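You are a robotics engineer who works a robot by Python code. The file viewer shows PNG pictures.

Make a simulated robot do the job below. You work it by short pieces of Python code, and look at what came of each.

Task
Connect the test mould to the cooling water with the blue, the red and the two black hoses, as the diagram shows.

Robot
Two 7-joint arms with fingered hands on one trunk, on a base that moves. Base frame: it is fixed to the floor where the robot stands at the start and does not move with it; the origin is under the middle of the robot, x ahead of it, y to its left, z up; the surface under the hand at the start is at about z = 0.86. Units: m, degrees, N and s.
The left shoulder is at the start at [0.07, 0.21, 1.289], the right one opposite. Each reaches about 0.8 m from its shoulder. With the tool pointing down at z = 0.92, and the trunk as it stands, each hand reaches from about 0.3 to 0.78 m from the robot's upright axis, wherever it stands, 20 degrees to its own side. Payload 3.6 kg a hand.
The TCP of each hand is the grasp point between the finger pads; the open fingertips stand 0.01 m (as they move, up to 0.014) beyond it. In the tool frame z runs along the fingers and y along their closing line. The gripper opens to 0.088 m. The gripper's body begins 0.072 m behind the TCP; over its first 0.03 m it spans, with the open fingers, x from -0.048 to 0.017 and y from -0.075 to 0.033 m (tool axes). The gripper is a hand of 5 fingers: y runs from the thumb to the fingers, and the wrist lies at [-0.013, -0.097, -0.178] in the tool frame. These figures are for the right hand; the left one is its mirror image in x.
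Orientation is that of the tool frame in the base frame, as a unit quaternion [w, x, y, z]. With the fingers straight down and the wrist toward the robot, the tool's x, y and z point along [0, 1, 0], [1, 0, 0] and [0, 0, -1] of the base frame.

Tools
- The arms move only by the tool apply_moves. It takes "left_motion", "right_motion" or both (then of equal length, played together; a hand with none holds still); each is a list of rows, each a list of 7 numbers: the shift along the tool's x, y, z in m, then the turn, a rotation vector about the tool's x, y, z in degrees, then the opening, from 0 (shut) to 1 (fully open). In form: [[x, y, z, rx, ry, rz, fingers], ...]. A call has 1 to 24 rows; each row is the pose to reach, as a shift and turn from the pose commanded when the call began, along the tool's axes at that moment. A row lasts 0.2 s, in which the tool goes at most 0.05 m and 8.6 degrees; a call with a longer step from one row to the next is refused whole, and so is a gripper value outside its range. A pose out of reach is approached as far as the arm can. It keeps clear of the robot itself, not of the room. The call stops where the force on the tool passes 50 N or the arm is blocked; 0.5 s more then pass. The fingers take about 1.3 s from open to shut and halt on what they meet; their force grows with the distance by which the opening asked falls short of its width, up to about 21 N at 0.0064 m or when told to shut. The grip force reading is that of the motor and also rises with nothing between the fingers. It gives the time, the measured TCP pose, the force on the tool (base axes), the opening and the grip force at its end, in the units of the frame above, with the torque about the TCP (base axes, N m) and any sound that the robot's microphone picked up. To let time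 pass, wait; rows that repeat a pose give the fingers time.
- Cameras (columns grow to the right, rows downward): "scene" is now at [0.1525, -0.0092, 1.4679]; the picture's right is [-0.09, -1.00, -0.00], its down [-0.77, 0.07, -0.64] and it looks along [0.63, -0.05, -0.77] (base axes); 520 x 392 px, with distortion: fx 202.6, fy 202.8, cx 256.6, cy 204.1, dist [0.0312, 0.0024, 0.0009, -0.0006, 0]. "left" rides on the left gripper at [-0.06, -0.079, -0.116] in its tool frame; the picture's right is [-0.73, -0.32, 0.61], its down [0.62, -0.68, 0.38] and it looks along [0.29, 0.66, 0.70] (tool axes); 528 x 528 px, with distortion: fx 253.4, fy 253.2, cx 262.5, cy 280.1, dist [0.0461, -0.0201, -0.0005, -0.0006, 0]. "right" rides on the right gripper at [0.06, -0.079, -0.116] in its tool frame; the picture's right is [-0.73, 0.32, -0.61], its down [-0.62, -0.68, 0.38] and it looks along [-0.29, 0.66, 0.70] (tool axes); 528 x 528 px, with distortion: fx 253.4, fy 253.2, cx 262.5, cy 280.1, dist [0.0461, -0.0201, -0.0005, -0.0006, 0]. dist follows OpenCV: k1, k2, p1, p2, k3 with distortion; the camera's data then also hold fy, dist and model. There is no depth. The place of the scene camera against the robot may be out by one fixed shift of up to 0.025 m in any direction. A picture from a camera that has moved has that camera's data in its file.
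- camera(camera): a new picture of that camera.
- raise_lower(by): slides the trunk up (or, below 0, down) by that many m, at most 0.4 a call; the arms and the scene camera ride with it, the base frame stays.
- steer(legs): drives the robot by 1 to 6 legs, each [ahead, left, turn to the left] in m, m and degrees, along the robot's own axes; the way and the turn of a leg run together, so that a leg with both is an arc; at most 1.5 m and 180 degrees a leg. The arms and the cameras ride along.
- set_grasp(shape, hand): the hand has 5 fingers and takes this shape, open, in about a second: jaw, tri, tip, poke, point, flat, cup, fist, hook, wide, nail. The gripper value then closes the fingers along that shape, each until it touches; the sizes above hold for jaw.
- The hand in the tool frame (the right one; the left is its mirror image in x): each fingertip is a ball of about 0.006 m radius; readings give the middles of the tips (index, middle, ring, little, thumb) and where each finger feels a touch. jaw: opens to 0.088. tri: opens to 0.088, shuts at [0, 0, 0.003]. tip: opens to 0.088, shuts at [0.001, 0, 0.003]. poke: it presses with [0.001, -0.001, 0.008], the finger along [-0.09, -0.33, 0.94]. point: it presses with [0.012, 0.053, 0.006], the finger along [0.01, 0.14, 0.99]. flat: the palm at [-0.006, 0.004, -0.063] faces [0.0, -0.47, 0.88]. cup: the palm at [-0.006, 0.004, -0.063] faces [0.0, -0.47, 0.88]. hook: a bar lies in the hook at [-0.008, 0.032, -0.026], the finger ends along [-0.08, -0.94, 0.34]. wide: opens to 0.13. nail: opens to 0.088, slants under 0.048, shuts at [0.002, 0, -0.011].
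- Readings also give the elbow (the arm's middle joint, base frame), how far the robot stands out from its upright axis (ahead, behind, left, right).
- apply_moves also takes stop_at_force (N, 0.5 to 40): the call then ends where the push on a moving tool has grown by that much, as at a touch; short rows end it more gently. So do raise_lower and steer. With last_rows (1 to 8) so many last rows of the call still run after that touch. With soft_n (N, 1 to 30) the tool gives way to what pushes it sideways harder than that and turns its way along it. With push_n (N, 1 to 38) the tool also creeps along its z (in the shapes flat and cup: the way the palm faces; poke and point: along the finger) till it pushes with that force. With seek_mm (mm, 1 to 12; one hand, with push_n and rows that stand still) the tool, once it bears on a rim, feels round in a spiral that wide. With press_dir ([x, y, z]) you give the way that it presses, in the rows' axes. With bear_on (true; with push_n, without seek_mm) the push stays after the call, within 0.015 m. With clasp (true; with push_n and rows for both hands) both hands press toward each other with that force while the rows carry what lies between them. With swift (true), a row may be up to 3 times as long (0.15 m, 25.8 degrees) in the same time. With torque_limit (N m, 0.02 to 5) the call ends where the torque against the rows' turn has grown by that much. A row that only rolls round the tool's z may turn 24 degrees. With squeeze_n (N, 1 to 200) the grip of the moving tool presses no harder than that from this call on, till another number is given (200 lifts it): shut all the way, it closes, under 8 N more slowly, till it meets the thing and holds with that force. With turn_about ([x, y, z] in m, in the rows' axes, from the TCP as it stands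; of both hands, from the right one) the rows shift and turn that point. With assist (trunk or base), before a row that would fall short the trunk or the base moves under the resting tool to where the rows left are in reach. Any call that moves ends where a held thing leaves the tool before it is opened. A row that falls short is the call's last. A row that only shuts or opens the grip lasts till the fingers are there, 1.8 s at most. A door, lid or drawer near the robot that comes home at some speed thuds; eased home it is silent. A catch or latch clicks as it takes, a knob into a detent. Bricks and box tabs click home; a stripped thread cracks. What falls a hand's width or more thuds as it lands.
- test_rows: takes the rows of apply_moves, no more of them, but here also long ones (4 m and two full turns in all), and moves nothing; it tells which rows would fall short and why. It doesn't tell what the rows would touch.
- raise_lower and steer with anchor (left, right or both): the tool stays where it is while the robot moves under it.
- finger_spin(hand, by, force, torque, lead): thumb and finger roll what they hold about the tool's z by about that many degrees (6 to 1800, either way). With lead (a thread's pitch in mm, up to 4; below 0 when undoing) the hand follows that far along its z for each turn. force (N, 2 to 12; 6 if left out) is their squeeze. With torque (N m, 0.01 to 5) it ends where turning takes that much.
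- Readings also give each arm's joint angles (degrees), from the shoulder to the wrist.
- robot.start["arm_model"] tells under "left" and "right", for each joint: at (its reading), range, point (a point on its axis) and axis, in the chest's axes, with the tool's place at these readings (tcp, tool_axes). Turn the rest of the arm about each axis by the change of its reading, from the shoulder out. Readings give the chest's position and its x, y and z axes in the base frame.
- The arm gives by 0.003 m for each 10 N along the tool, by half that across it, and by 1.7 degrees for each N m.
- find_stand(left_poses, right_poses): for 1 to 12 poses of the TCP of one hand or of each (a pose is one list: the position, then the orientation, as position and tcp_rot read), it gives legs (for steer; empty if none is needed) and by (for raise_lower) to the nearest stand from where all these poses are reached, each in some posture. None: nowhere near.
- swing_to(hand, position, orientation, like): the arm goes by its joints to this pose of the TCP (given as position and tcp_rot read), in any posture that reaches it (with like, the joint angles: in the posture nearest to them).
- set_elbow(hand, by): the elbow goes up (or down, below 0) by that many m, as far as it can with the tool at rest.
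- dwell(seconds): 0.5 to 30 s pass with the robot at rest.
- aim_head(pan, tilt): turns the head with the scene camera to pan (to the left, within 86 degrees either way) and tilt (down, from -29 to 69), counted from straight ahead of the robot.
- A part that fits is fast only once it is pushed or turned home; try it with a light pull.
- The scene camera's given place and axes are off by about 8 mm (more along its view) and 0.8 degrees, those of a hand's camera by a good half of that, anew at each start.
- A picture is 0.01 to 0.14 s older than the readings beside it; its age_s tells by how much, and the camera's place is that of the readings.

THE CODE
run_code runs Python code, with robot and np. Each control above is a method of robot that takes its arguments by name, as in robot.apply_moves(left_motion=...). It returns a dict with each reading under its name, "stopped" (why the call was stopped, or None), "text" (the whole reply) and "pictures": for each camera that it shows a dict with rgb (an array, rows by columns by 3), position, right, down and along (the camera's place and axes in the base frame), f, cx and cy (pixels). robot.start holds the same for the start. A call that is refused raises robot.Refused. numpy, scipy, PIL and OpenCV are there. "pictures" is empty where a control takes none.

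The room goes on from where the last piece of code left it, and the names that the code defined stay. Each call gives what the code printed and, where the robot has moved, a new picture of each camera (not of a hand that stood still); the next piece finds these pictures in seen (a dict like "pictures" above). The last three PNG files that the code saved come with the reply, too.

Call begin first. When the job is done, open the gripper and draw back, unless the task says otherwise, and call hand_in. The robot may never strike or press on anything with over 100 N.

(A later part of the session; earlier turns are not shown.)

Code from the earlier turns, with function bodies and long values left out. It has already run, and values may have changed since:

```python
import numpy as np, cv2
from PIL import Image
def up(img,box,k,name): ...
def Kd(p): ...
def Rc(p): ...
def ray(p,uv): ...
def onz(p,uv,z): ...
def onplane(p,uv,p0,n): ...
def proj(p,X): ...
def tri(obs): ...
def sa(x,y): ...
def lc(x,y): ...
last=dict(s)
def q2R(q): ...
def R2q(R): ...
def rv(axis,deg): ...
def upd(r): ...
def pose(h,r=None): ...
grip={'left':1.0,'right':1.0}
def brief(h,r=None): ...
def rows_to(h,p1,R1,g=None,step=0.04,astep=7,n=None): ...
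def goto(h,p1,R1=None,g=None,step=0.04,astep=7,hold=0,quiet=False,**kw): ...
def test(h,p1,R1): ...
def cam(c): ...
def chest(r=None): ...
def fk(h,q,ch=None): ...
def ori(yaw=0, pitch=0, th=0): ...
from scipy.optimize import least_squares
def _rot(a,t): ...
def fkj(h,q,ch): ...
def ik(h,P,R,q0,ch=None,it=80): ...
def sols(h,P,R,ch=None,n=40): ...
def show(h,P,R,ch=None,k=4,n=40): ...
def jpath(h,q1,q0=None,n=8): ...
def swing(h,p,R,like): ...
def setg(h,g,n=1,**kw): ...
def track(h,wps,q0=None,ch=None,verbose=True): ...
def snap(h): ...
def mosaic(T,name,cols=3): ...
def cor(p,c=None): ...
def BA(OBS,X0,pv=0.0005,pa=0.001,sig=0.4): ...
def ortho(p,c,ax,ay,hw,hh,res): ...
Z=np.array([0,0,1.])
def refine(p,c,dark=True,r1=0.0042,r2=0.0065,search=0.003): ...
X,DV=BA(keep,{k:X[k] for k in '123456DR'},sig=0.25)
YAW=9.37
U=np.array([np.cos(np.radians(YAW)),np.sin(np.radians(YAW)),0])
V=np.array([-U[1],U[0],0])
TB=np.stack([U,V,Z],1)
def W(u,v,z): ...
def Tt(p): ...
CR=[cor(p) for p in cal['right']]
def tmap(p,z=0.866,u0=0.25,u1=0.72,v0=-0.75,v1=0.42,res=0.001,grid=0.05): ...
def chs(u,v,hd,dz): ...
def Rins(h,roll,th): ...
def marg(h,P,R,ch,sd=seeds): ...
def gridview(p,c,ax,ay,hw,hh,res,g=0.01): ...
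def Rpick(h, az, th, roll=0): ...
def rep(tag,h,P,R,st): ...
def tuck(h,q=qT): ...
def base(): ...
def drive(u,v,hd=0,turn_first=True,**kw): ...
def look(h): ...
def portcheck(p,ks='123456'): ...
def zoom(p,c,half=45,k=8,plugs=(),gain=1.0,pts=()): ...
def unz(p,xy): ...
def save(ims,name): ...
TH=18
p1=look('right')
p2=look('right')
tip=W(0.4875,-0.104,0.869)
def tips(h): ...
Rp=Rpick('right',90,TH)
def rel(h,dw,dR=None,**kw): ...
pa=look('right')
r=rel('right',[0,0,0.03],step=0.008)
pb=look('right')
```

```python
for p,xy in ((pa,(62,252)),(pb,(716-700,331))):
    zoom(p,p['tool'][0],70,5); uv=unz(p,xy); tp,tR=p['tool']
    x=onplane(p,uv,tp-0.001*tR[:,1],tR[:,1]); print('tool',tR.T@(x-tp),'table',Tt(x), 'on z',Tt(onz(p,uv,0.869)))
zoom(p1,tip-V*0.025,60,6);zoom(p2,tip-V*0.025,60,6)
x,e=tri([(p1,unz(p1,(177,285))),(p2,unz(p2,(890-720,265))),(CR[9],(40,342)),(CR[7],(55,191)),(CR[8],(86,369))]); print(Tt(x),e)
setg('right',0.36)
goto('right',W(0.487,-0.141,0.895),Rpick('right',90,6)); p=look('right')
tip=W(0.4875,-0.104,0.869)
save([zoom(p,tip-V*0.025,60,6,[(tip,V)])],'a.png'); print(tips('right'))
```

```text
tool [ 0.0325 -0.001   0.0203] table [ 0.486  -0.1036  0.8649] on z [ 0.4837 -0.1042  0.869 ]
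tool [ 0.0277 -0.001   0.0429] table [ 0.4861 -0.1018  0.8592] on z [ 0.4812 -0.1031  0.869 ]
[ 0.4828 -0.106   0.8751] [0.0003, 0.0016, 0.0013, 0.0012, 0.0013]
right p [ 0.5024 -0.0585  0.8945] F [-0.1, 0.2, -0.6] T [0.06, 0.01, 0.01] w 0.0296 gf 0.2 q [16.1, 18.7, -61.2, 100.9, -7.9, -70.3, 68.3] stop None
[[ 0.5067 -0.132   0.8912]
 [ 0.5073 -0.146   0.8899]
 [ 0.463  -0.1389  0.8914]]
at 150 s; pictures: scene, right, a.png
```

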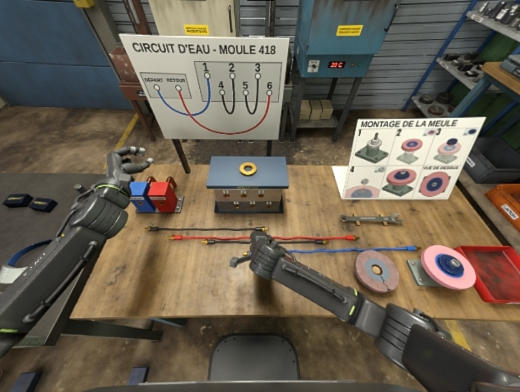

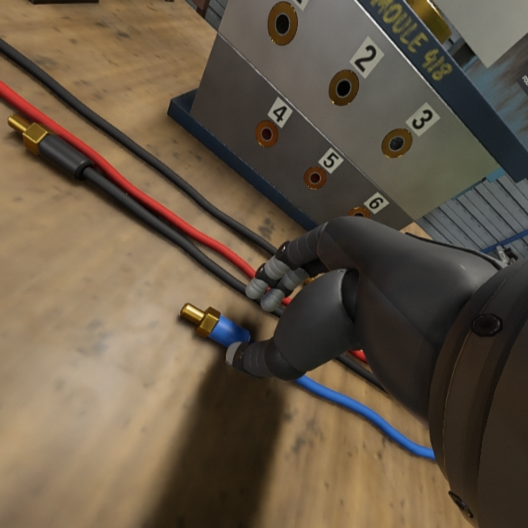

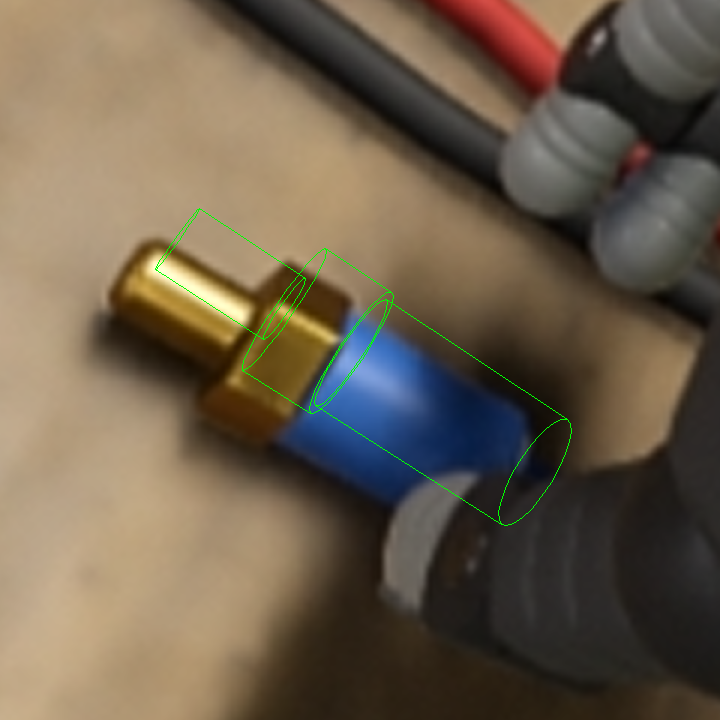

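```python
print(Tt(onz(p,unz(p,(130,270)),0.869)),Tt(onz(p,unz(p,(318,380)),0.869)))
Rp=Rpick('right',90,6)
goto('right',W(0.4825,-0.138,0.878),Rp,step=0.01,hold=2)
r=goto('right',W(0.4825,-0.138,0.862),Rp,step=0.0015,stop_at_force=4,quiet=True); brief('right'); print(tips('right'),r.get('right_touch'))
grip['right']=0
r=upd(robot.apply_moves(right_motion=[[0,0,0,0,0,0,0]]*3,push_n=4,squeeze_n=8)); brief('right'); print(tips('right'),r['right_fingertips'],r.get('right_touch'))
pa=look('right')
r=rel('right',[0,0,0.024],step=0.006); print(r['right_fingertips'],r.get('right_touch'))
pb=look('right')
save([zoom(p,p['tool'][0],70,5,gain=1.2) for p in (pa,pb)],'a.png')
```

```text
[ 0.4814 -0.1018  0.869 ] [ 0.4824 -0.1253  0.869 ]
right p [ 0.5008 -0.0594  0.8778] F [-0.6, -1.3, 0.6] T [0.02, 0.02, 0.0] w 0.0296 gf 0.1 q [15.3, 17.8, -61.7, 97.6, -9.6, -68.0, 69.1] stop None
  !! err 0.0089 0.3 stopped in row 8 (right hand): the force on the tool changed by as much as was asked; the commanded pose now lies on the row's line, as far along as the tool got
right p [ 0.4991 -0.0577  0.8709] F [-0.2, -0.1, 1.7] T [-0.01, -0.02, 0.03] w 0.0306 gf 0.1 q [15.0, 17.2, -61.8, 96.1, -10.4, -67.0, 69.4] stop stopped in row 8 (right hand): the force on the tool changed by as much as was asked; the commanded pose now lies on the row's line, as far along as the tool got
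[[ 0.5036 -0.1307  0.8675]
 [ 0.5033 -0.1446  0.8671]
 [ 0.4598 -0.1374  0.8678]] [None, [-0.0109, 0.0205, 0.0093], None, None, None]
right p [ 0.4993 -0.0574  0.8703] F [0.4, 0.0, 4.6] T [0.04, -0.03, -0.02] w 0.0107 gf 7.7 q [15.0, 17.1, -61.8, 95.8, -10.5, -66.6, 69.5] stop None
[[ 0.4918 -0.1307  0.8668]
 [ 0.4937 -0.1459  0.866 ]
 [ 0.4697 -0.1383  0.8684]] [[0.0068, 0.0085, 0.0042], [-0.0084, 0.0104, 0.0035], [-0.0207, -0.0055, -0.0536], [-0.0294, -0.0075, -0.058], [-0.0006, -0.0136, 0.0019]] [[0.0053, 0.0072, 0.004], [-0.0103, 0.0079, 0.0055], None, None, [0.0001, -0.0093, 0.0018]]
right p [ 0.4989 -0.0583  0.8933] F [0.4, -0.4, -0.5] T [-0.01, 0.0, -0.01] w 0.0106 gf 7.9 q [15.3, 17.8, -61.0, 100.5, -9.2, -70.8, 67.8] stop None
[[0.0072, 0.0105, 0.0046], [-0.0079, 0.0123, 0.0027], [-0.0213, -0.0044, -0.0547], [-0.0316, -0.0052, -0.0585], [-0.0007, -0.0129, 0.0014]] [[0.0073, 0.0053, 0.003], [-0.0081, 0.0083, 0.0026], None, None, [-0.0002, -0.0094, 0.0023]]
at 158 s; pictures: scene, right, a.png
```

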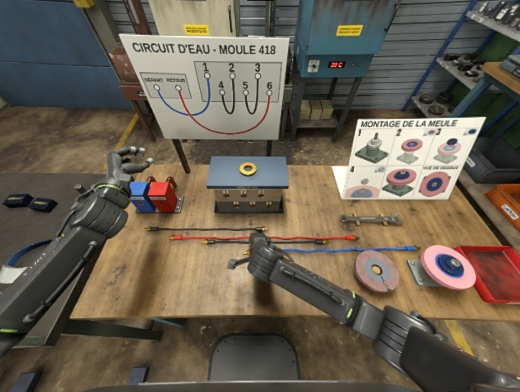

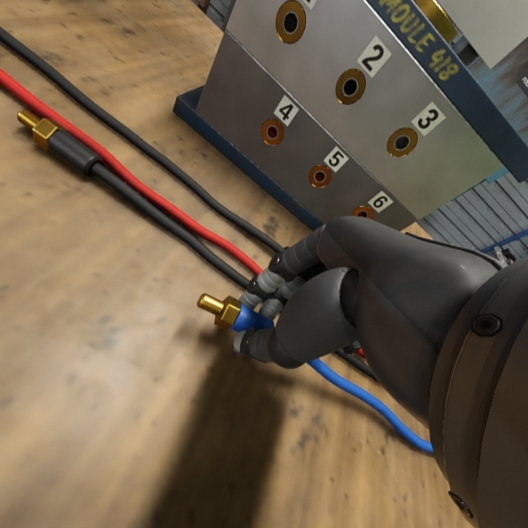

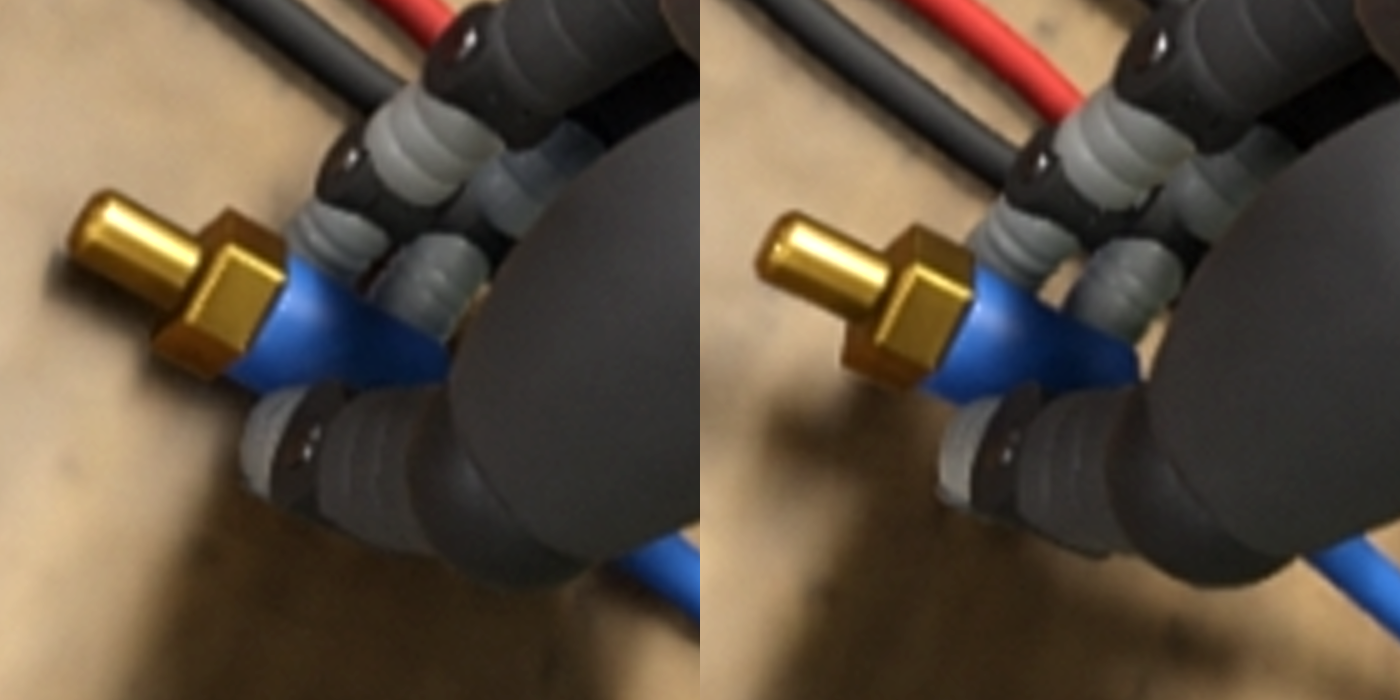

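```python
r=setg('right',0.0,3,squeeze_n=14); brief('right'); print(r['right_fingertips'],r.get('right_touch')); pa=look('right')
r=setg('right',0.0,3,squeeze_n=200); brief('right'); print(r['right_fingertips'],r.get('right_touch'))
r=rel('right',[-0.02,0.03,0.04],step=0.012); print(r['right_fingertips'],r.get('right_touch'))
pb=look('right')
save([zoom(p,p['tool'][0],70,5,gain=1.2) for p in (pa,pb)],'a.png')
```

```text
right p [ 0.499  -0.0582  0.8933] F [0.6, -0.7, -0.6] T [-0.01, 0.04, 0.01] w 0.0086 gf 13.9 q [15.3, 17.8, -61.0, 100.5, -9.1, -70.8, 67.8] stop None
[[0.0078, 0.0096, 0.0034], [-0.0065, 0.0115, 0.0032], [-0.0219, -0.0038, -0.0549], [-0.0316, -0.0052, -0.0585], [-0.0017, -0.0124, 0.0032]] [[0.0067, 0.005, 0.0033], [-0.0079, 0.0085, 0.0016], None, None, [-0.0004, -0.009, 0.0029]]
right p [ 0.499  -0.0582  0.8933] F [0.2, -0.3, -0.6] T [-0.03, -0.01, -0.01] w 0.0061 gf 21.2 q [15.3, 17.8, -61.0, 100.5, -9.1, -70.8, 67.8] stop None
[[0.0078, 0.0083, 0.004], [-0.0078, 0.0099, 0.0032], [-0.0219, -0.0038, -0.0549], [-0.0316, -0.0052, -0.0585], [-0.0008, -0.0133, 0.0029]] [[0.0069, 0.0054, 0.0042], [-0.0076, 0.0069, 0.0018], None, None, [0.0002, -0.0101, 0.0028]]
right p [ 0.4738 -0.0296  0.9327] F [0.1, -0.5, -0.6] T [0.0, 0.0, -0.03] w 0.0058 gf 21.1 q [15.1, 13.8, -62.0, 106.7, -11.1, -80.2, 66.6] stop None
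[[0.0081, 0.0087, 0.004], [-0.007, 0.01, 0.0033], [-0.0219, -0.0038, -0.0549], [-0.0316, -0.0052, -0.0585], [-0.0008, -0.0133, 0.0029]] [[0.0077, 0.0058, 0.0044], [-0.0076, 0.0061, 0.0016], None, None, [0.0009, -0.0104, 0.0027]]
at 162 s; pictures: scene, right, a.png
```

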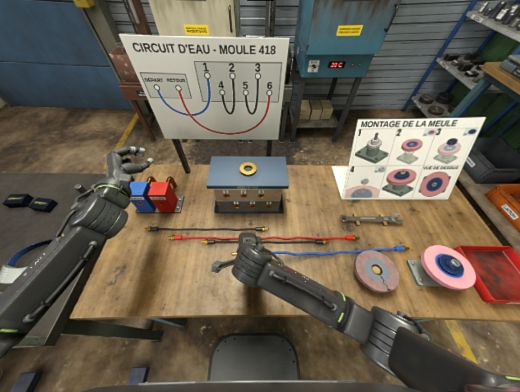

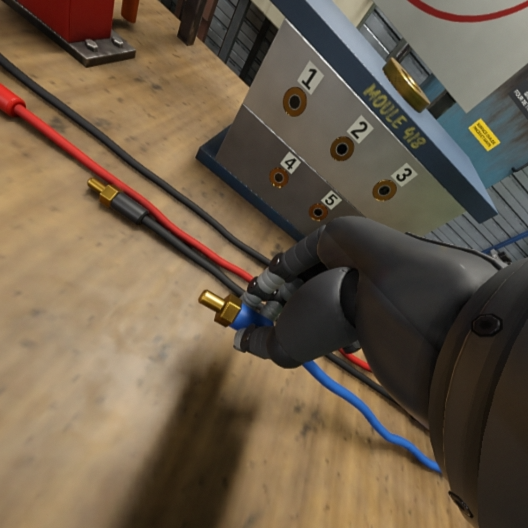

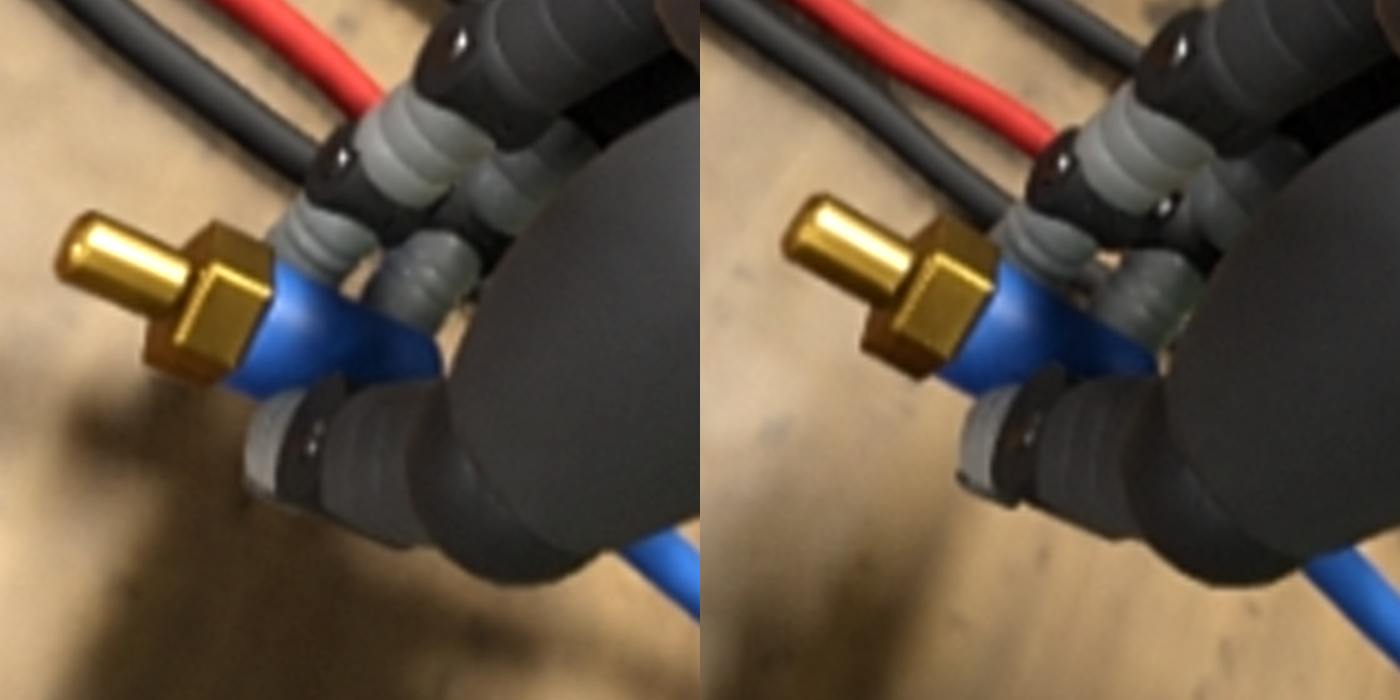

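```python
wps=[(W(0.48,-0.02,0.90),Rpick('right',85,8,10)),(W(0.48,0.10,0.895),Rpick('right',90,8,10)),(W(0.42,0.13,0.89),Rpick('right',105,8,10)),(W(0.37,0.15,0.885),Rpick('right',110,8,10))]
track('right',wps)
for p,R in wps[:2]:
    r=goto('right',p,R,step=0.025)
    if r['stopped']: break
print(last.get('right_touch'))
```

```text
[ 20.  -4. -60.  81.  -6. -78.  70.] m3 elb [ 0.31 -0.26  1.09] wr [0.41 0.02 1.09]
  no ik [0.457 0.177 0.895]
right p [0.479  0.0572 0.8995] F [-1.0, 0.9, -0.5] T [0.02, 0.0, 0.0] w 0.0056 gf 21.1 q [21.3, -3.1, -61.9, 82.2, -5.6, -78.1, 71.8] stop None
right p [0.4608 0.1527 0.8965] F [0.2, 0.1, -0.4] T [0.01, -0.03, -0.01] w 0.0063 gf 20.5 q [49.8, -17.1, -99.1, 57.7, 26.0, -66.7, 97.2] stop None
  !! err 0.0244 1.0 None
[[0.0072, 0.0064, 0.0035], [-0.01, 0.0073, 0.003], None, None, [-0.0019, -0.0088, 0.0039]]
at 165 s; pictures: scene, right
```

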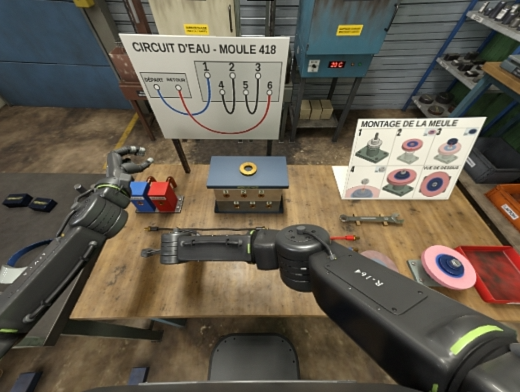

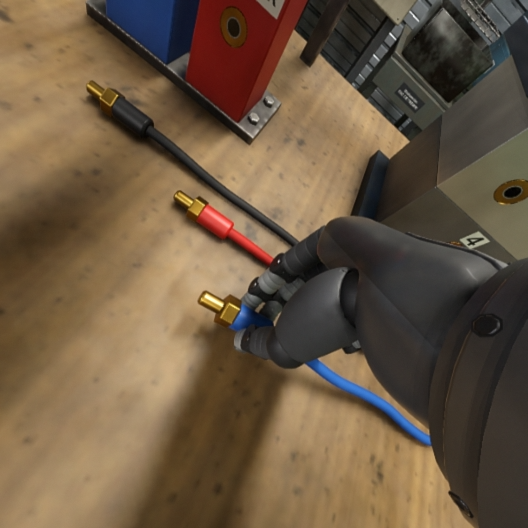

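```python
drive(-0.05,-0.08,0); upd(robot.dwell(seconds=0.5))
p,R=pose('right'); print(Tt(p))
goto('right',W(0.36,0.11,0.885),Rpick('right',100,6,5),step=0.02)
r=rel('right',[0,0,-0.02],step=0.002,stop_at_force=2)
setg('right',0.36,2); rel('right',[0,0,0.06],step=0.02); pa=look('right')
goto('right',W(0.44,-0.12,1.0),ori(YAW,15,10)); goto('right',W(0.45,-0.38,1.10),ori(YAW+10,20,0))
c=cor(cam('scene')); Image.fromarray(tmap(c)).save('a.png')
```

```text
base [-0.0489 -0.0822  0.03  ] None elbows [0.0478 0.3362 1.1449] [ 0.2336 -0.1772  1.1829]
[0.3581 0.1347 0.8968]
right p [0.3366 0.1679 0.8847] F [0.9, 0.6, 0.1] T [0.0, -0.02, -0.03] w 0.0063 gf 21.2 q [46.4, -10.2, -97.1, 65.6, 16.4, -64.5, 88.1] stop None
right p [0.3372 0.1662 0.8712] F [0.2, 0.2, 0.8] T [-0.01, -0.04, -0.01] w 0.0064 gf 21.4 q [42.7, -10.9, -94.0, 61.9, 12.8, -62.4, 85.4] stop stopped in row 10 (right hand): the force on the tool changed by as much as was asked; the commanded pose now lies on the row's line, as far along as the tool got
  !! err 0.0067 0.0 stopped in row 10 (right hand): the force on the tool changed by as much as was asked; the commanded pose now lies on the row's line, as far along as the tool got
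right p [0.3364 0.1647 0.9317] F [0.2, 0.0, 0.2] T [-0.01, -0.01, 0.04] w 0.0332 gf 0.0 q [46.1, -7.4, -90.2, 75.3, 15.4, -72.9, 83.6] stop None
  !! err 0.0033 0.5 None
right p [ 0.4555 -0.047   1.0002] F [-0.5, 1.0, 0.8] T [0.01, 0.02, 0.01] w 0.0332 gf 0.1 q [48.9, 33.7, -87.2, 111.6, -1.7, -71.4, 96.0] stop None
right p [ 0.5047 -0.3016  1.1006] F [-0.7, 0.5, 0.3] T [0.01, 0.01, 0.02] w 0.0332 gf 0.1 q [60.5, 81.5, -85.9, 123.7, 13.4, -34.6, 73.9] stop None
at 180 s; pictures: scene, right, left, a.png
```

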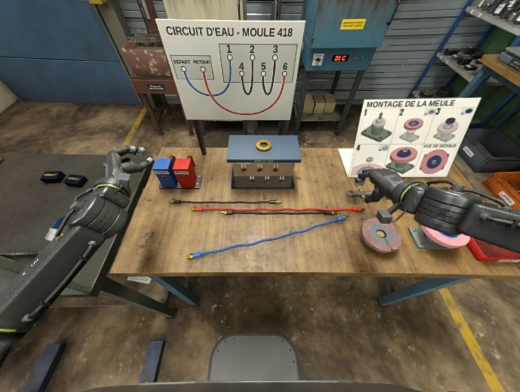

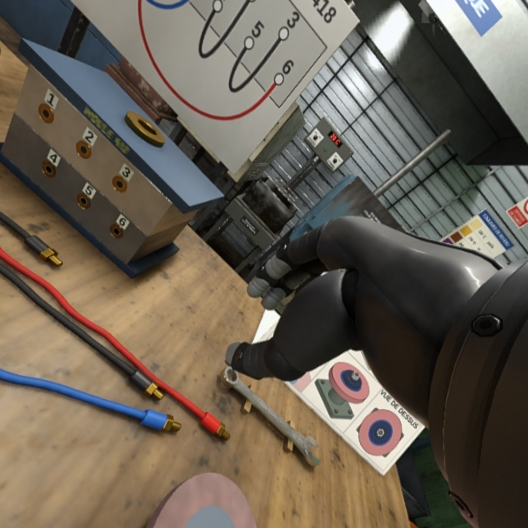

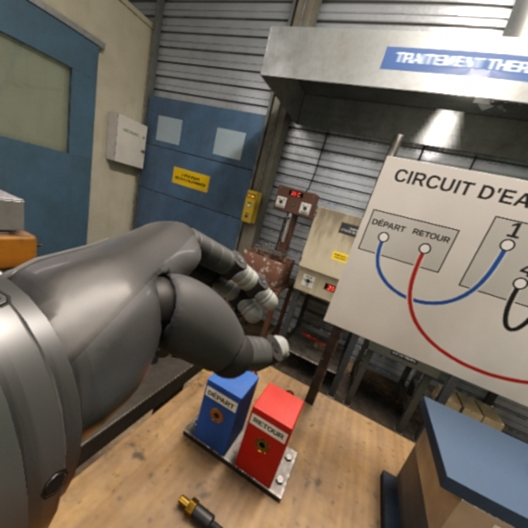

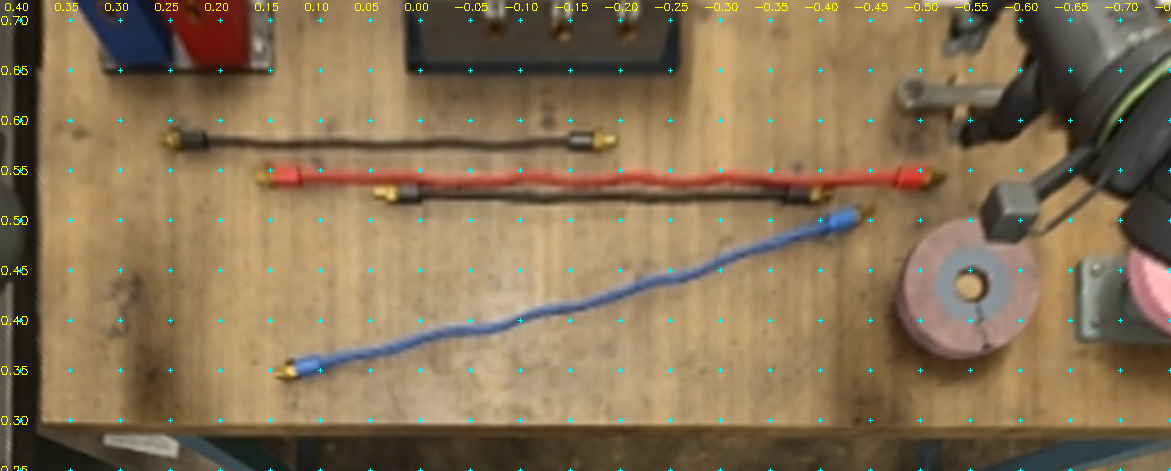

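```python
def fam(h,P,R,ch,n=40):
    o=sols(h,P,R,ch,n); out={}
    for m,q,pts in o:
        if q[1]>100 or q[2]>0 or q[0]<-30: continue
        key='neg' if q[5]<0 else 'pos'
        if key not in out: out[key]=(round(m),np.round(q).astype(int).tolist(),np.round(Tt(pts[3]),2).tolist())
    return out
for st in [(0.12,-0.36,0,0.08),(0.12,-0.48,0,0.08),(0.12,-0.45,20,0.08)]:
    print(st)
    print('  pick',fam('left',W(0.58,-0.155,0.871),Rpick('left',-90,6),chs(*st)))
    print('  ins4',fam('left',W(0.627,-0.075,0.9125),Rins('left',33,6),chs(*st)))
    print('  ins6',fam('left',W(0.627,-0.195,0.9125),Rins('left',33,6),chs(*st)))
```

```text
(0.12, -0.36, 0, 0.08)
  pick {'neg': (40, [55, 49, -107, 97, 6, -41, 101], [0.36, 0.07, 1.23])}
  ins4 {'pos': (23, [64, 50, -100, 82, -111, 58, -45], [0.38, 0.07, 1.27]), 'neg': (15, [51, 50, -79, 82, 61, -66, 130], [0.36, 0.07, 1.23])}
  ins6 {'pos': (17, [65, 36, -101, 84, -116, 64, -29], [0.42, 0.01, 1.25]), 'neg': (0, [40, 34, -63, 84, 45, -81, 138], [0.37, -0.0, 1.17])}
(0.12, -0.48, 0, 0.08)
  pick {'neg': (52, [46, 62, -95, 91, 11, -24, 86], [0.31, -0.01, 1.25]), 'pos': (13, [-1, 43, -20, 91, -147, 40, -159], [0.21, -0.07, 1.14])}
  ins4 {'pos': (32, [72, 55, -115, 69, -93, 47, -67], [0.37, -0.03, 1.3]), 'neg': (11, [33, 51, -46, 69, 56, -70, 104], [0.32, -0.04, 1.2])}
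  ins6 {'neg': (19, [81, 44, -128, 82, 81, -45, 139], [0.42, -0.07, 1.32]), 'pos': (9, [86, 41, -138, 82, -94, 39, -40], [0.43, -0.08, 1.33])}
(0.12, -0.45, 20, 0.08)
  pick {'neg': (44, [58, 34, -103, 77, 29, -26, 65], [0.27, -0.01, 1.22]), 'pos': (17, [40, 33, -74, 77, -147, 34, -140], [0.23, -0.03, 1.17])}
  ins4 {'pos': (20, [64, 21, -91, 45, -106, 61, -78], [0.33, -0.06, 1.24]), 'neg': (19, [62, 21, -88, 45, 71, -62, 102], [0.33, -0.06, 1.23])}
  ins6 {'neg': (27, [74, 13, -117, 58, 85, -54, 126], [0.37, -0.09, 1.27]), 'pos': (5, [50, 14, -67, 58, -134, 76, -65], [0.32, -0.1, 1.18])}
at 180 s; pictures: none, as the robot has not moved
```

```python
goto('right',W(0.38,-0.25,1.10),ori(YAW+30,20,0))
drive(0.11,-0.44,10,turn_first=False)
wps=[(W(0.56,-0.12,1.12),ori(YAW,25,0)),(W(0.56,-0.13,1.0),ori(YAW,10,-6)),(W(0.58,-0.15,0.90),Rpick('left',-90,6))]
print(Tt(pose('left')[0]),Tt(pose('right')[0])); track('left',wps)
```

```text
right p [ 0.4168 -0.1842  1.0984] F [0.3, -0.2, -0.4] T [-0.01, 0.0, 0.02] w 0.0332 gf 0.1 q [61.5, 74.8, -91.5, 137.2, 9.5, -37.7, 68.3] stop None
base [ 0.107  -0.4384 10.03  ] None elbows [ 0.135  -0.008   1.1452] [ 0.3569 -0.9044  1.3151]
[ 0.6163 -0.0664  1.1644] [ 0.5617 -0.5311  1.0995]
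   [ 24.  69. -44. 130.  12. -48.  64.] m14 elb [0.15 0.09 1.26] wr [ 0.41 -0.04  1.24]
   [ 26.  60. -53. 113.  23. -42.  55.] m31 elb [0.18 0.07 1.22] wr [ 0.44 -0.03  1.16]
   [ 31.  46. -61.  91.  30. -40.  44.] m41 elb [0.23 0.04 1.18] wr [ 0.5  -0.04  1.08]
at 185 s; pictures: scene, right, left
```

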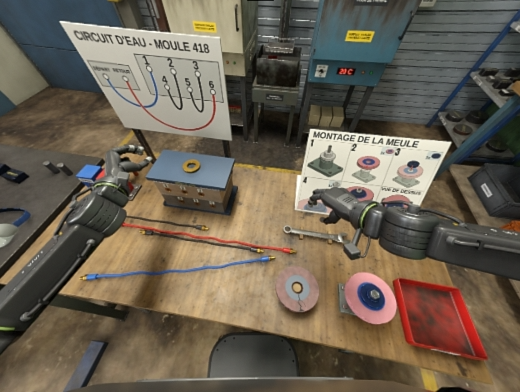

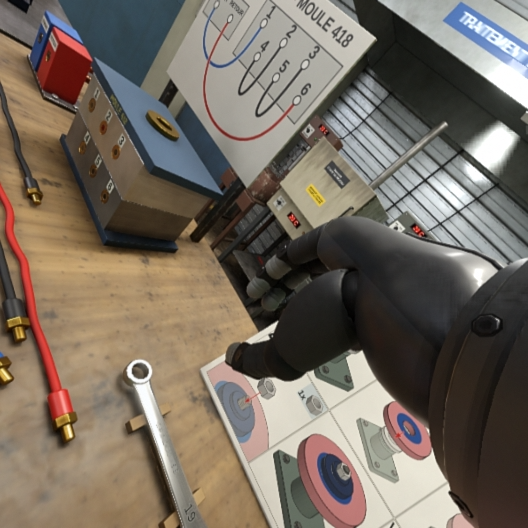

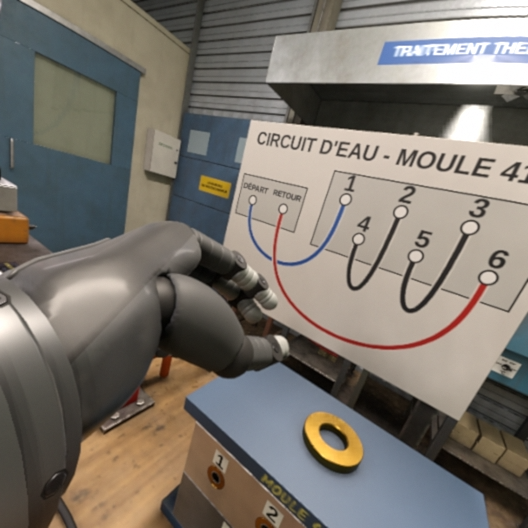

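```python
upd(robot.aim_head(pan=15,tilt=55))
goto('left',*wps[0],g=0.34); goto('left',*wps[1]); goto('left',W(0.575,-0.135,0.91),Rpick('left',-90,8))
p=look('left'); portcheck(p)
tip=W(0.581,-0.192,0.869)
save([zoom(p,tip+V*0.025,60,6,[(tip,-V)])],'a.png')
```

```text
left p [ 0.5712 -0.0255  1.119 ] F [0.3, 0.0, 0.0] T [0.01, 0.04, 0.01] w 0.0277 gf 0.0 q [23.4, 69.8, -43.1, 130.1, 11.8, -48.0, 63.7] stop None
left p [ 0.5754 -0.0373  0.9983] F [-0.9, 0.9, 0.1] T [-0.02, 0.0, 0.01] w 0.0277 gf 0.0 q [25.1, 59.8, -52.6, 112.7, 22.0, -42.0, 55.5] stop None
left p [ 0.5893 -0.0402  0.9132] F [-0.3, 0.0, 0.2] T [-0.01, 0.01, -0.01] w 0.0277 gf 0.0 q [30.5, 49.5, -60.1, 93.1, 34.9, -38.8, 42.3] stop None
  !! err 0.0033 0.3 None
port dev (v,z) mm {'1': array([-0.1,  4.1]), '2': array([ 0.9, -0.4]), '3': array([ 0.6, -0.9]), '4': array([5.3, 3.6]), '5': array([-4.1,  5.3]), '6': array([ 0.9, -0.9])}
at 193 s; pictures: scene, left, a.png
```

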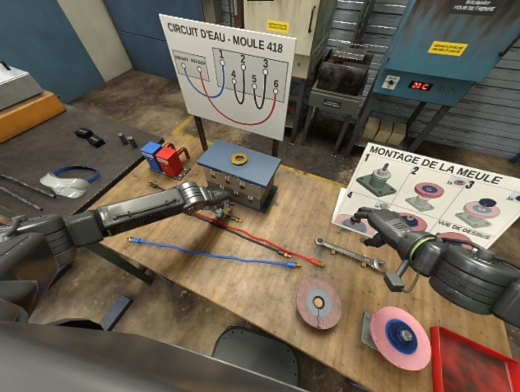

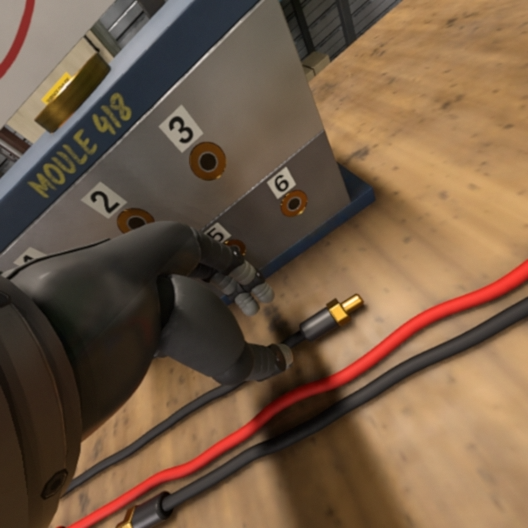

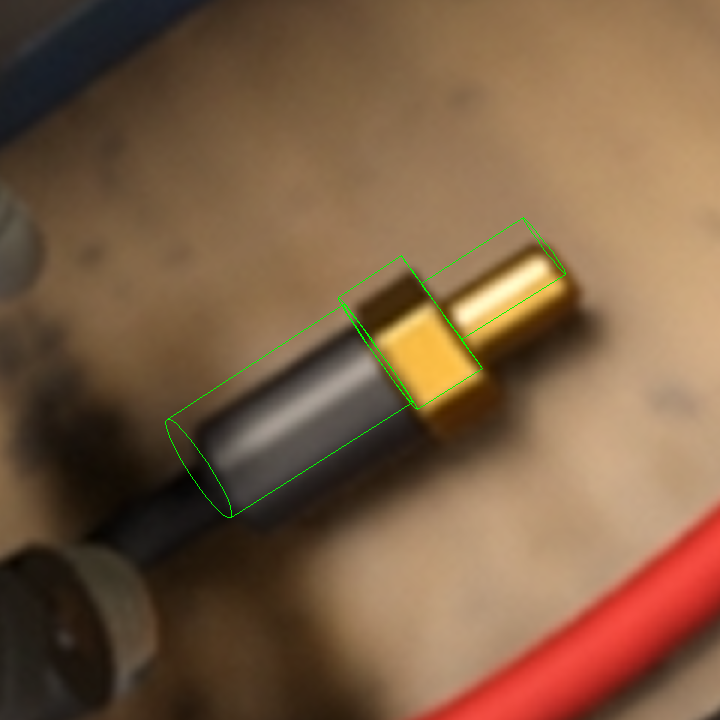

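```python
ZP=0.869
def plug_on_table(p,a,b,z=ZP):
    A=onz(p,unz(p,a),z);B=onz(p,unz(p,b),z); d=A-B; L=np.linalg.norm(d); d/=L
    az=np.degrees(np.arctan2(d@V,d@U)); print('tip',Tt(A),'az',round(az,1),'len',round(L,4)); return A,d,az
def settle(): upd(robot.dwell(seconds=0.5))
def pick(h,tip,d,th=8,s=0.0365,g=0.34,roll=0,lift=0.025,side=0.0):
    az=np.degrees(np.arctan2(d@V,d@U)); R=Rpick(h,az,th,roll)
    c=tip-d*s+R[:,1]*side; c[2]=0.895
    goto(h,c,R,g=g,step=0.02,quiet=True); settle(); c[2]=0.881
    r=goto(h,c,R,step=0.005,stop_at_force=4,quiet=True); settle()
    if r['stopped']: print('early touch',tips(h),r.get(h+'_touch')); return False
    c[2]=0.862
    r=goto(h,c,R,step=0.0015,stop_at_force=4,quiet=True); print(tips(h),r.get(h+'_touch'))
    if pose(h)[0][2]>0.8735: print('too high'); return False
    grip[h]=0
    r=upd(robot.apply_moves(**{h+'_motion':[[0,0,0,0,0,0,0]]*3},push_n=4,squeeze_n=8)); brief(h); print(tips(h),r.get(h+'_touch'))
    r=rel(h,[0,0,lift],step=0.006); print(r[h+'_fingertips'],r.get(h+'_touch'))
    return not r['stopped']
tip,d,az=plug_on_table(p,(559,270),(232,480))
ok=pick('left',tip,d)
pb=look('left'); save([zoom(pb,pb['tool'][0],70,6,gain=1.3)],'a.png')
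```

```text
tip [ 0.5773 -0.1916  0.869 ] az -89.8 len 0.0456
  !! err 0.0096 0.4 stopped in row 10 (left hand): the force on the tool changed by as much as was asked; the commanded pose now lies on the row's line, as far along as the tool got
[[ 0.5973 -0.1613  0.8687]
 [ 0.5958 -0.1469  0.8683]
 [ 0.5548 -0.1539  0.8698]] [None, [0.0111, 0.0199, 0.0095], None, None, None]
left p [ 0.5936 -0.0582  0.8708] F [-0.2, 0.0, 4.1] T [0.03, -0.05, 0.02] w 0.0126 gf 8.1 q [28.8, 43.8, -61.8, 86.4, 28.9, -35.5, 45.2] stop None
[[ 0.5874 -0.163   0.8695]
 [ 0.5866 -0.146   0.8665]
 [ 0.5624 -0.1539  0.8685]] [[-0.0084, 0.0073, 0.0038], [0.009, 0.0083, 0.0048], None, None, [0.0002, -0.0091, 0.0017]]
left p [ 0.5922 -0.059   0.8934] F [-0.4, -0.2, -0.7] T [0.0, -0.01, -0.02] w 0.0124 gf 8.1 q [29.5, 46.1, -60.9, 91.4, 30.0, -39.0, 45.7] stop None
[[-0.0087, 0.0112, 0.0025], [0.0079, 0.0122, 0.003], [0.021, -0.0043, -0.0553], [0.0318, -0.0038, -0.0594], [0.0005, -0.0138, 0.0023]] [[-0.0068, 0.0068, 0.0039], [0.0077, 0.0075, 0.0018], None, None, [-0.0002, -0.0098, 0.0027]]
at 203 s; pictures: scene, left, a.png
```

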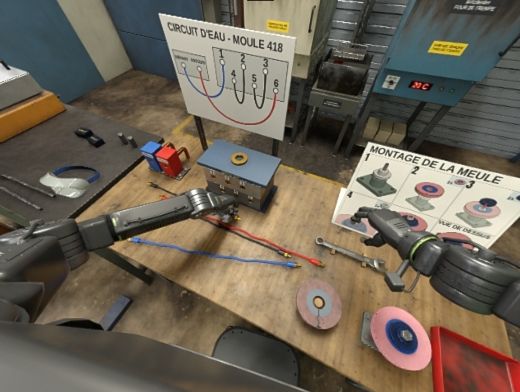

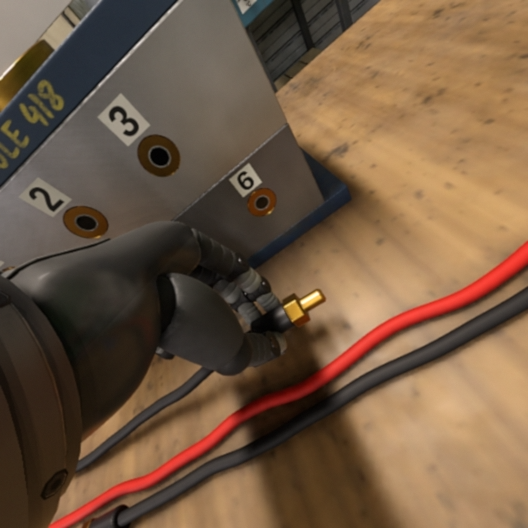

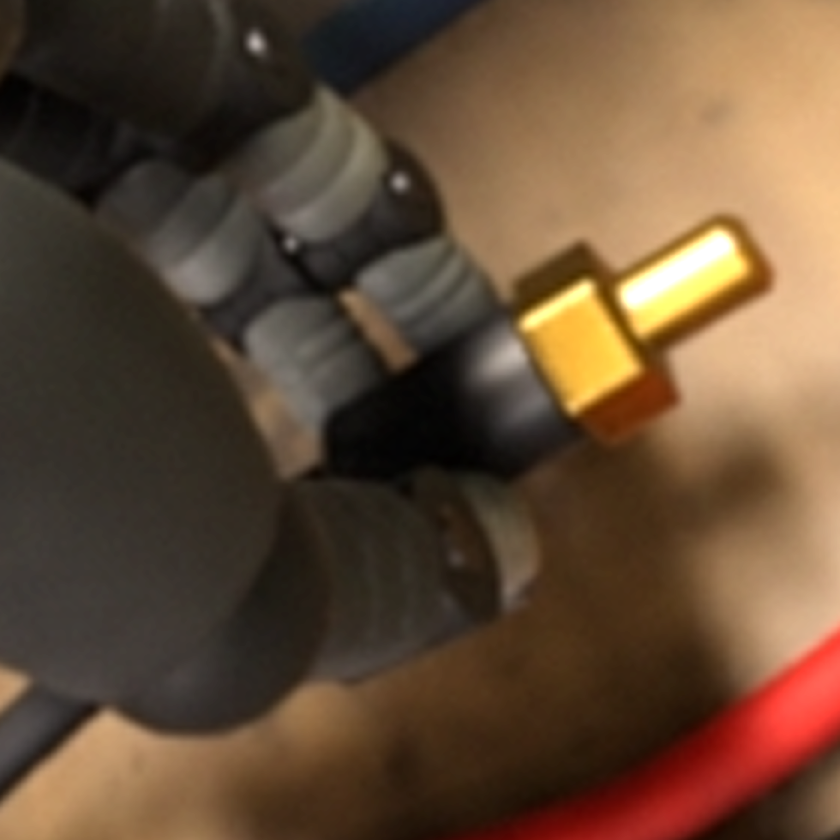

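```python
setg('left',0,3,squeeze_n=16)
wps=[(W(0.555,-0.12,0.915),Rpick('left',-60,8,12)),(W(0.55,-0.085,0.92),Rpick('left',-30,8,25)),(W(0.56,-0.075,0.9125),Rins('left',33,8))]
track('left',wps)
for p,R in wps:
    r=goto('left',p,R,step=0.02,astep=6)
    if r['stopped']: break
print(r.get('left_touch'))
wr=[(W(0.52,-0.40,1.03),ori(YAW+55,25,0)),(W(0.54,-0.23,0.96),ori(YAW+55,30,0))]
track('right',wr)
```

```text
[ 27.  45. -51.  95.  29. -63.  68.] m18 elb [0.22 0.04 1.17] wr [ 0.5  -0.04  1.11]
   [ 27.  43. -43.  89.  38. -76.  85.] m5 elb [0.23 0.03 1.17] wr [0.52 0.01 1.12]
   [ 25.  39. -36.  83.  40. -81. 107.] m0 elb [0.24 0.02 1.15] wr [0.53 0.02 1.11]
left p [ 0.5683 -0.0299  0.9142] F [0.4, 0.4, -0.5] T [0.0, 0.0, -0.01] w 0.01 gf 16.2 q [27.0, 46.0, -52.0, 96.2, 29.8, -62.9, 68.8] stop None
left p [0.5563 0.0081 0.9205] F [1.2, 0.0, 0.2] T [-0.01, 0.04, 0.0] w 0.01 gf 16.0 q [30.1, 46.6, -49.0, 89.9, 41.3, -73.6, 88.2] stop None
left p [0.5637 0.0176 0.9122] F [0.6, 0.3, -0.4] T [0.01, -0.01, 0.01] w 0.0101 gf 15.8 q [35.1, 46.9, -54.7, 83.9, 50.0, -73.1, 115.6] stop None
[[-0.0068, 0.0071, 0.004], [0.008, 0.0067, 0.0022], None, None, [0.0001, -0.0085, 0.0025]]
   [ 53.  51. -96. 125. -10. -37.  73.] m19 elb [ 0.55 -0.74  1.23] wr [ 0.52 -0.46  1.15]
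   [ 44.  17. -92.  91. -23. -35.  79.] m40 elb [ 0.53 -0.58  1.15] wr [ 0.51 -0.3   1.07]
at 209 s; pictures: scene, left
```

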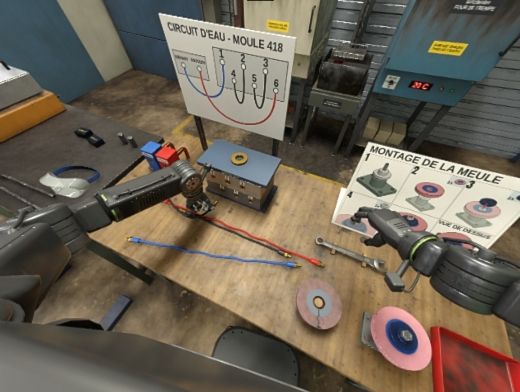

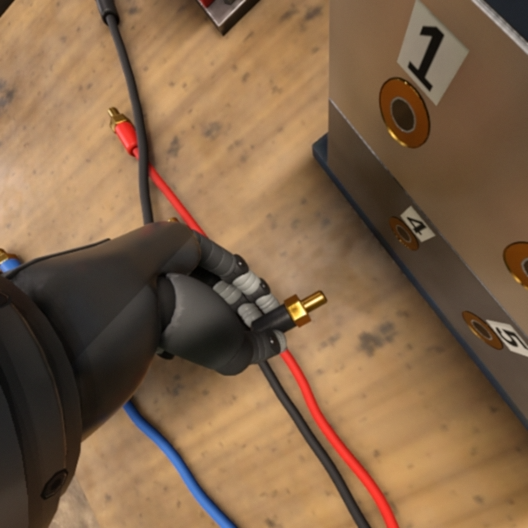

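```python
wr=[(W(0.52,-0.40,1.03),ori(YAW+60,25,0)),(W(0.57,-0.18,0.95),ori(YAW+72,30,0))]
track('right',wr)
for p,R in wr: goto('right',p,R,g=0.2)
pr=look('right'); pl=cor(cam('left')); portcheck(pr)
tp,tR=pose('left'); d0=tR@np.array([-np.cos(np.radians(8)),0,np.sin(np.radians(8))]); tip0=tp+tR@np.array([0,-0.001,0.002])+d0*0.0365
save([zoom(pl,tip0-d0*0.018,40,9,[(tip0,d0)],1.3),zoom(pr,tip0-d0*0.018,30,12,[(tip0,d0)],1.5)],'a.png')
```

```text
[ 54.  52. -96. 124.  -7. -30.  69.] m20 elb [ 0.55 -0.74  1.24] wr [ 0.53 -0.47  1.15]
   [ 51.   8. -94.  68. -11.  -6.  69.] m31 elb [ 0.54 -0.52  1.17] wr [ 0.58 -0.26  1.06]
right p [ 0.5804 -0.3096  1.0292] F [0.7, 0.7, -0.3] T [0.01, -0.01, -0.03] w 0.0161 gf 0.0 q [52.5, 51.9, -94.5, 124.4, -6.0, -30.1, 66.9] stop None
right p [ 0.5878 -0.0856  0.949 ] F [-0.7, -0.8, 0.2] T [-0.04, -0.04, 0.0] w 0.0161 gf 0.0 q [50.6, 8.2, -93.1, 69.9, -7.0, -7.1, 63.9] stop None
  !! err 0.0041 0.4 None
port dev (v,z) mm {'1': array([-4.1,  5.3]), '2': array([-5.3,  0.6]), '3': array([1.6, 5.3]), '4': array([0.9, 1.4]), '5': array([-5.3, -2.8]), '6': array([-0.1,  0.6])}
at 213 s; pictures: scene, right, a.png
```

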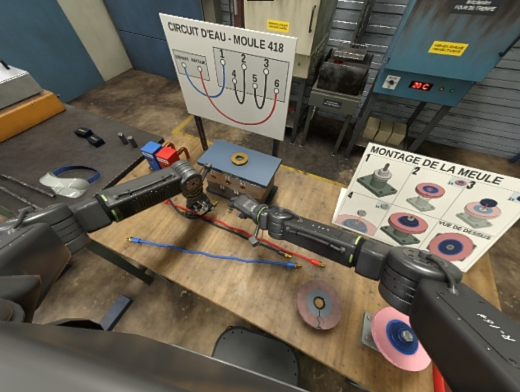

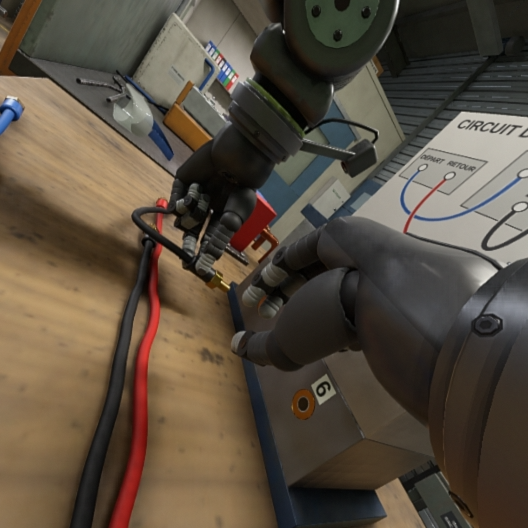

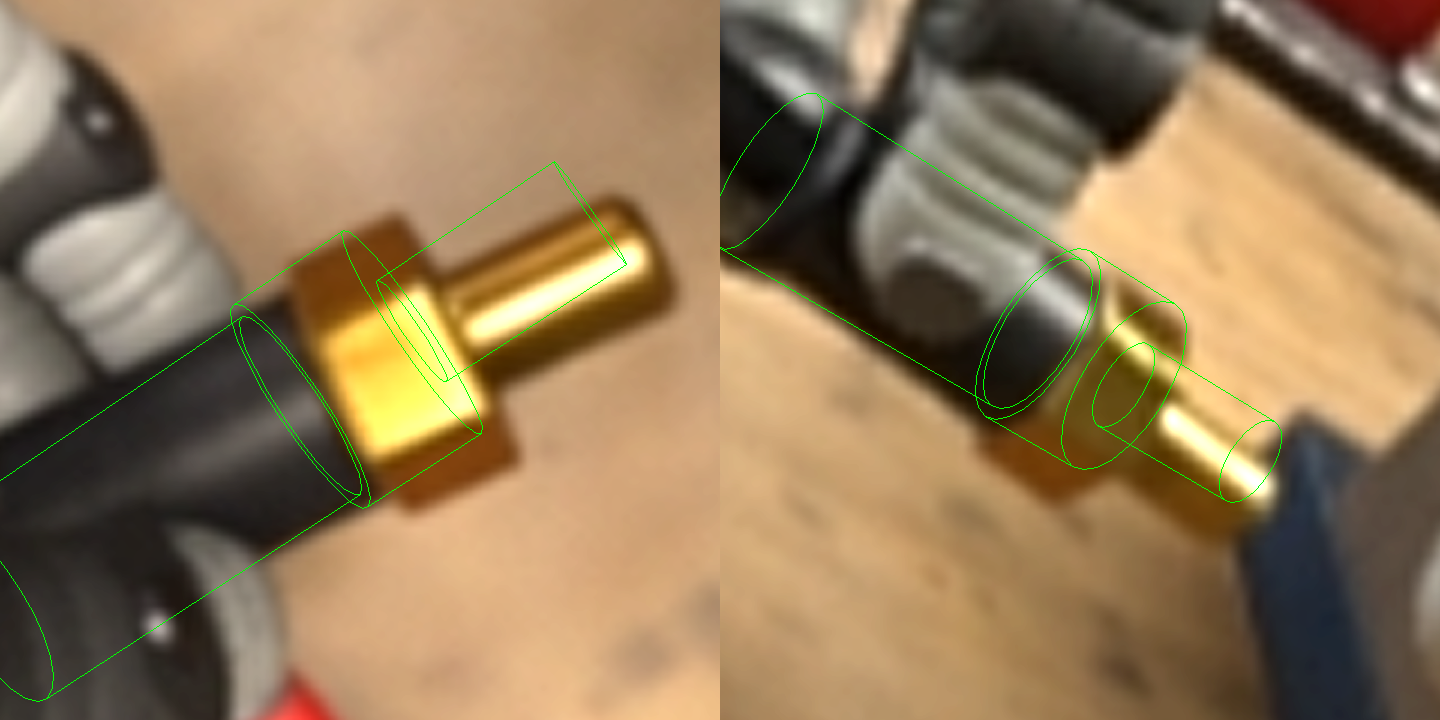

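```python
RN,RS=0.0042,0.0075
def fitplug(h,tip0,d0,views,yprior=True):
    # views: list of (p,M,tipxy,noseedges,sleeveedges)
    tp,tR=pose(h); a=np.cross(d0,Z);a/=np.linalg.norm(a);b=np.cross(d0,a)
    def un(x):
        d=d0+x[3]*a+x[4]*b; return tip0+x[:3],d/np.linalg.norm(d)
    def f(x):
        tip,d=un(x); res=[]
        for i,(p,txy,ne,se) in enumerate(views):
            off=x[7:10] if p['cam']!=h else np.zeros(3)
            if txy is not None:
                o,v=ray(p,unz(p,txy)); w=tip-o-off; res+=list((w-v*(w@v))/0.0005)
            for pts,r in ((ne,x[5]),(se,x[6])):
                for xy in pts:
                    o,v=ray(p,unz(p,xy)); n=np.cross(v,d); n/=np.linalg.norm(n); res.append((abs((tip-o-off)@n)-r)/0.0003)
        res+=[(x[5]-RN)/0.0002,(x[6]-RS)/0.0003]; res+=list(x[7:10]/0.001)
        c=tR.T@(tip-d*0.036-tp); ft=np.array(last[h+'_fingertips']); ym=((ft[0,1]+ft[1,1])/2+ft[4,1])/2
        res.append((c[1]-ym)/0.001); res.append((tR.T@d)[1]/0.1); res.append((c[2]-0.003)/0.003)
        return np.array(res)
    r=least_squares(f,np.r_[np.zeros(5),RN,RS,0,0,0],x_scale=[.001]*3+[.03]*2+[.001]*5)
    tip,d=un(r.x); sd=np.sqrt(np.diag(np.linalg.inv(r.jac.T@r.jac)))
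    HELD[h]=(tR.T@(tip-tp),tR.T@d)
    print('tip tool',HELD[h][0],'dir tool',HELD[h][1],'dir table',Tt(d),'r',r.x[5:7],'off',r.x[7:],'cost',round(r.cost,1),'sd',sd[:5])
    return tip,d
HELD={}
tip,d=fitplug('left',tip0,d0,[(pl,(645,248),[(450,274),(595,200),(495,385),(662,310)],[(30,418),(285,300),(290,541),(365,512)]),(pr,(523,503),[(410,480),(480,535),(470,405),(542,452)],[(255,425),(120,345)])])
save([zoom(pl,tip0-d0*0.018,40,9,[(tip,d)],1.3),zoom(pr,tip0-d0*0.018,30,12,[(tip,d)],1.5)],'a.png')
# left hand camera body, seen from the right camera, in the vertical plane through it
cp=pl['position']; print('cam',Tt(cp)); Image.fromarray(cv2.convertScaleAbs(gridview(pr,cp,U,-Z,0.08,0.06,0.00025),alpha=1.5)).save('b.png')
```

```text
tip tool [-0.037  -0.0034  0.0105] dir tool [-0.9716 -0.1089  0.2102] dir table [ 0.9913 -0.1317 -0.0056] r [0.0041 0.0075] off [ 0.0008 -0.0001  0.0004] cost 5.8 sd [0.0005 0.0002 0.0009 0.0076 0.012 ]
cam [ 0.6043 -0.0736  1.063 ]
at 213 s; pictures: a.png, b.png
```

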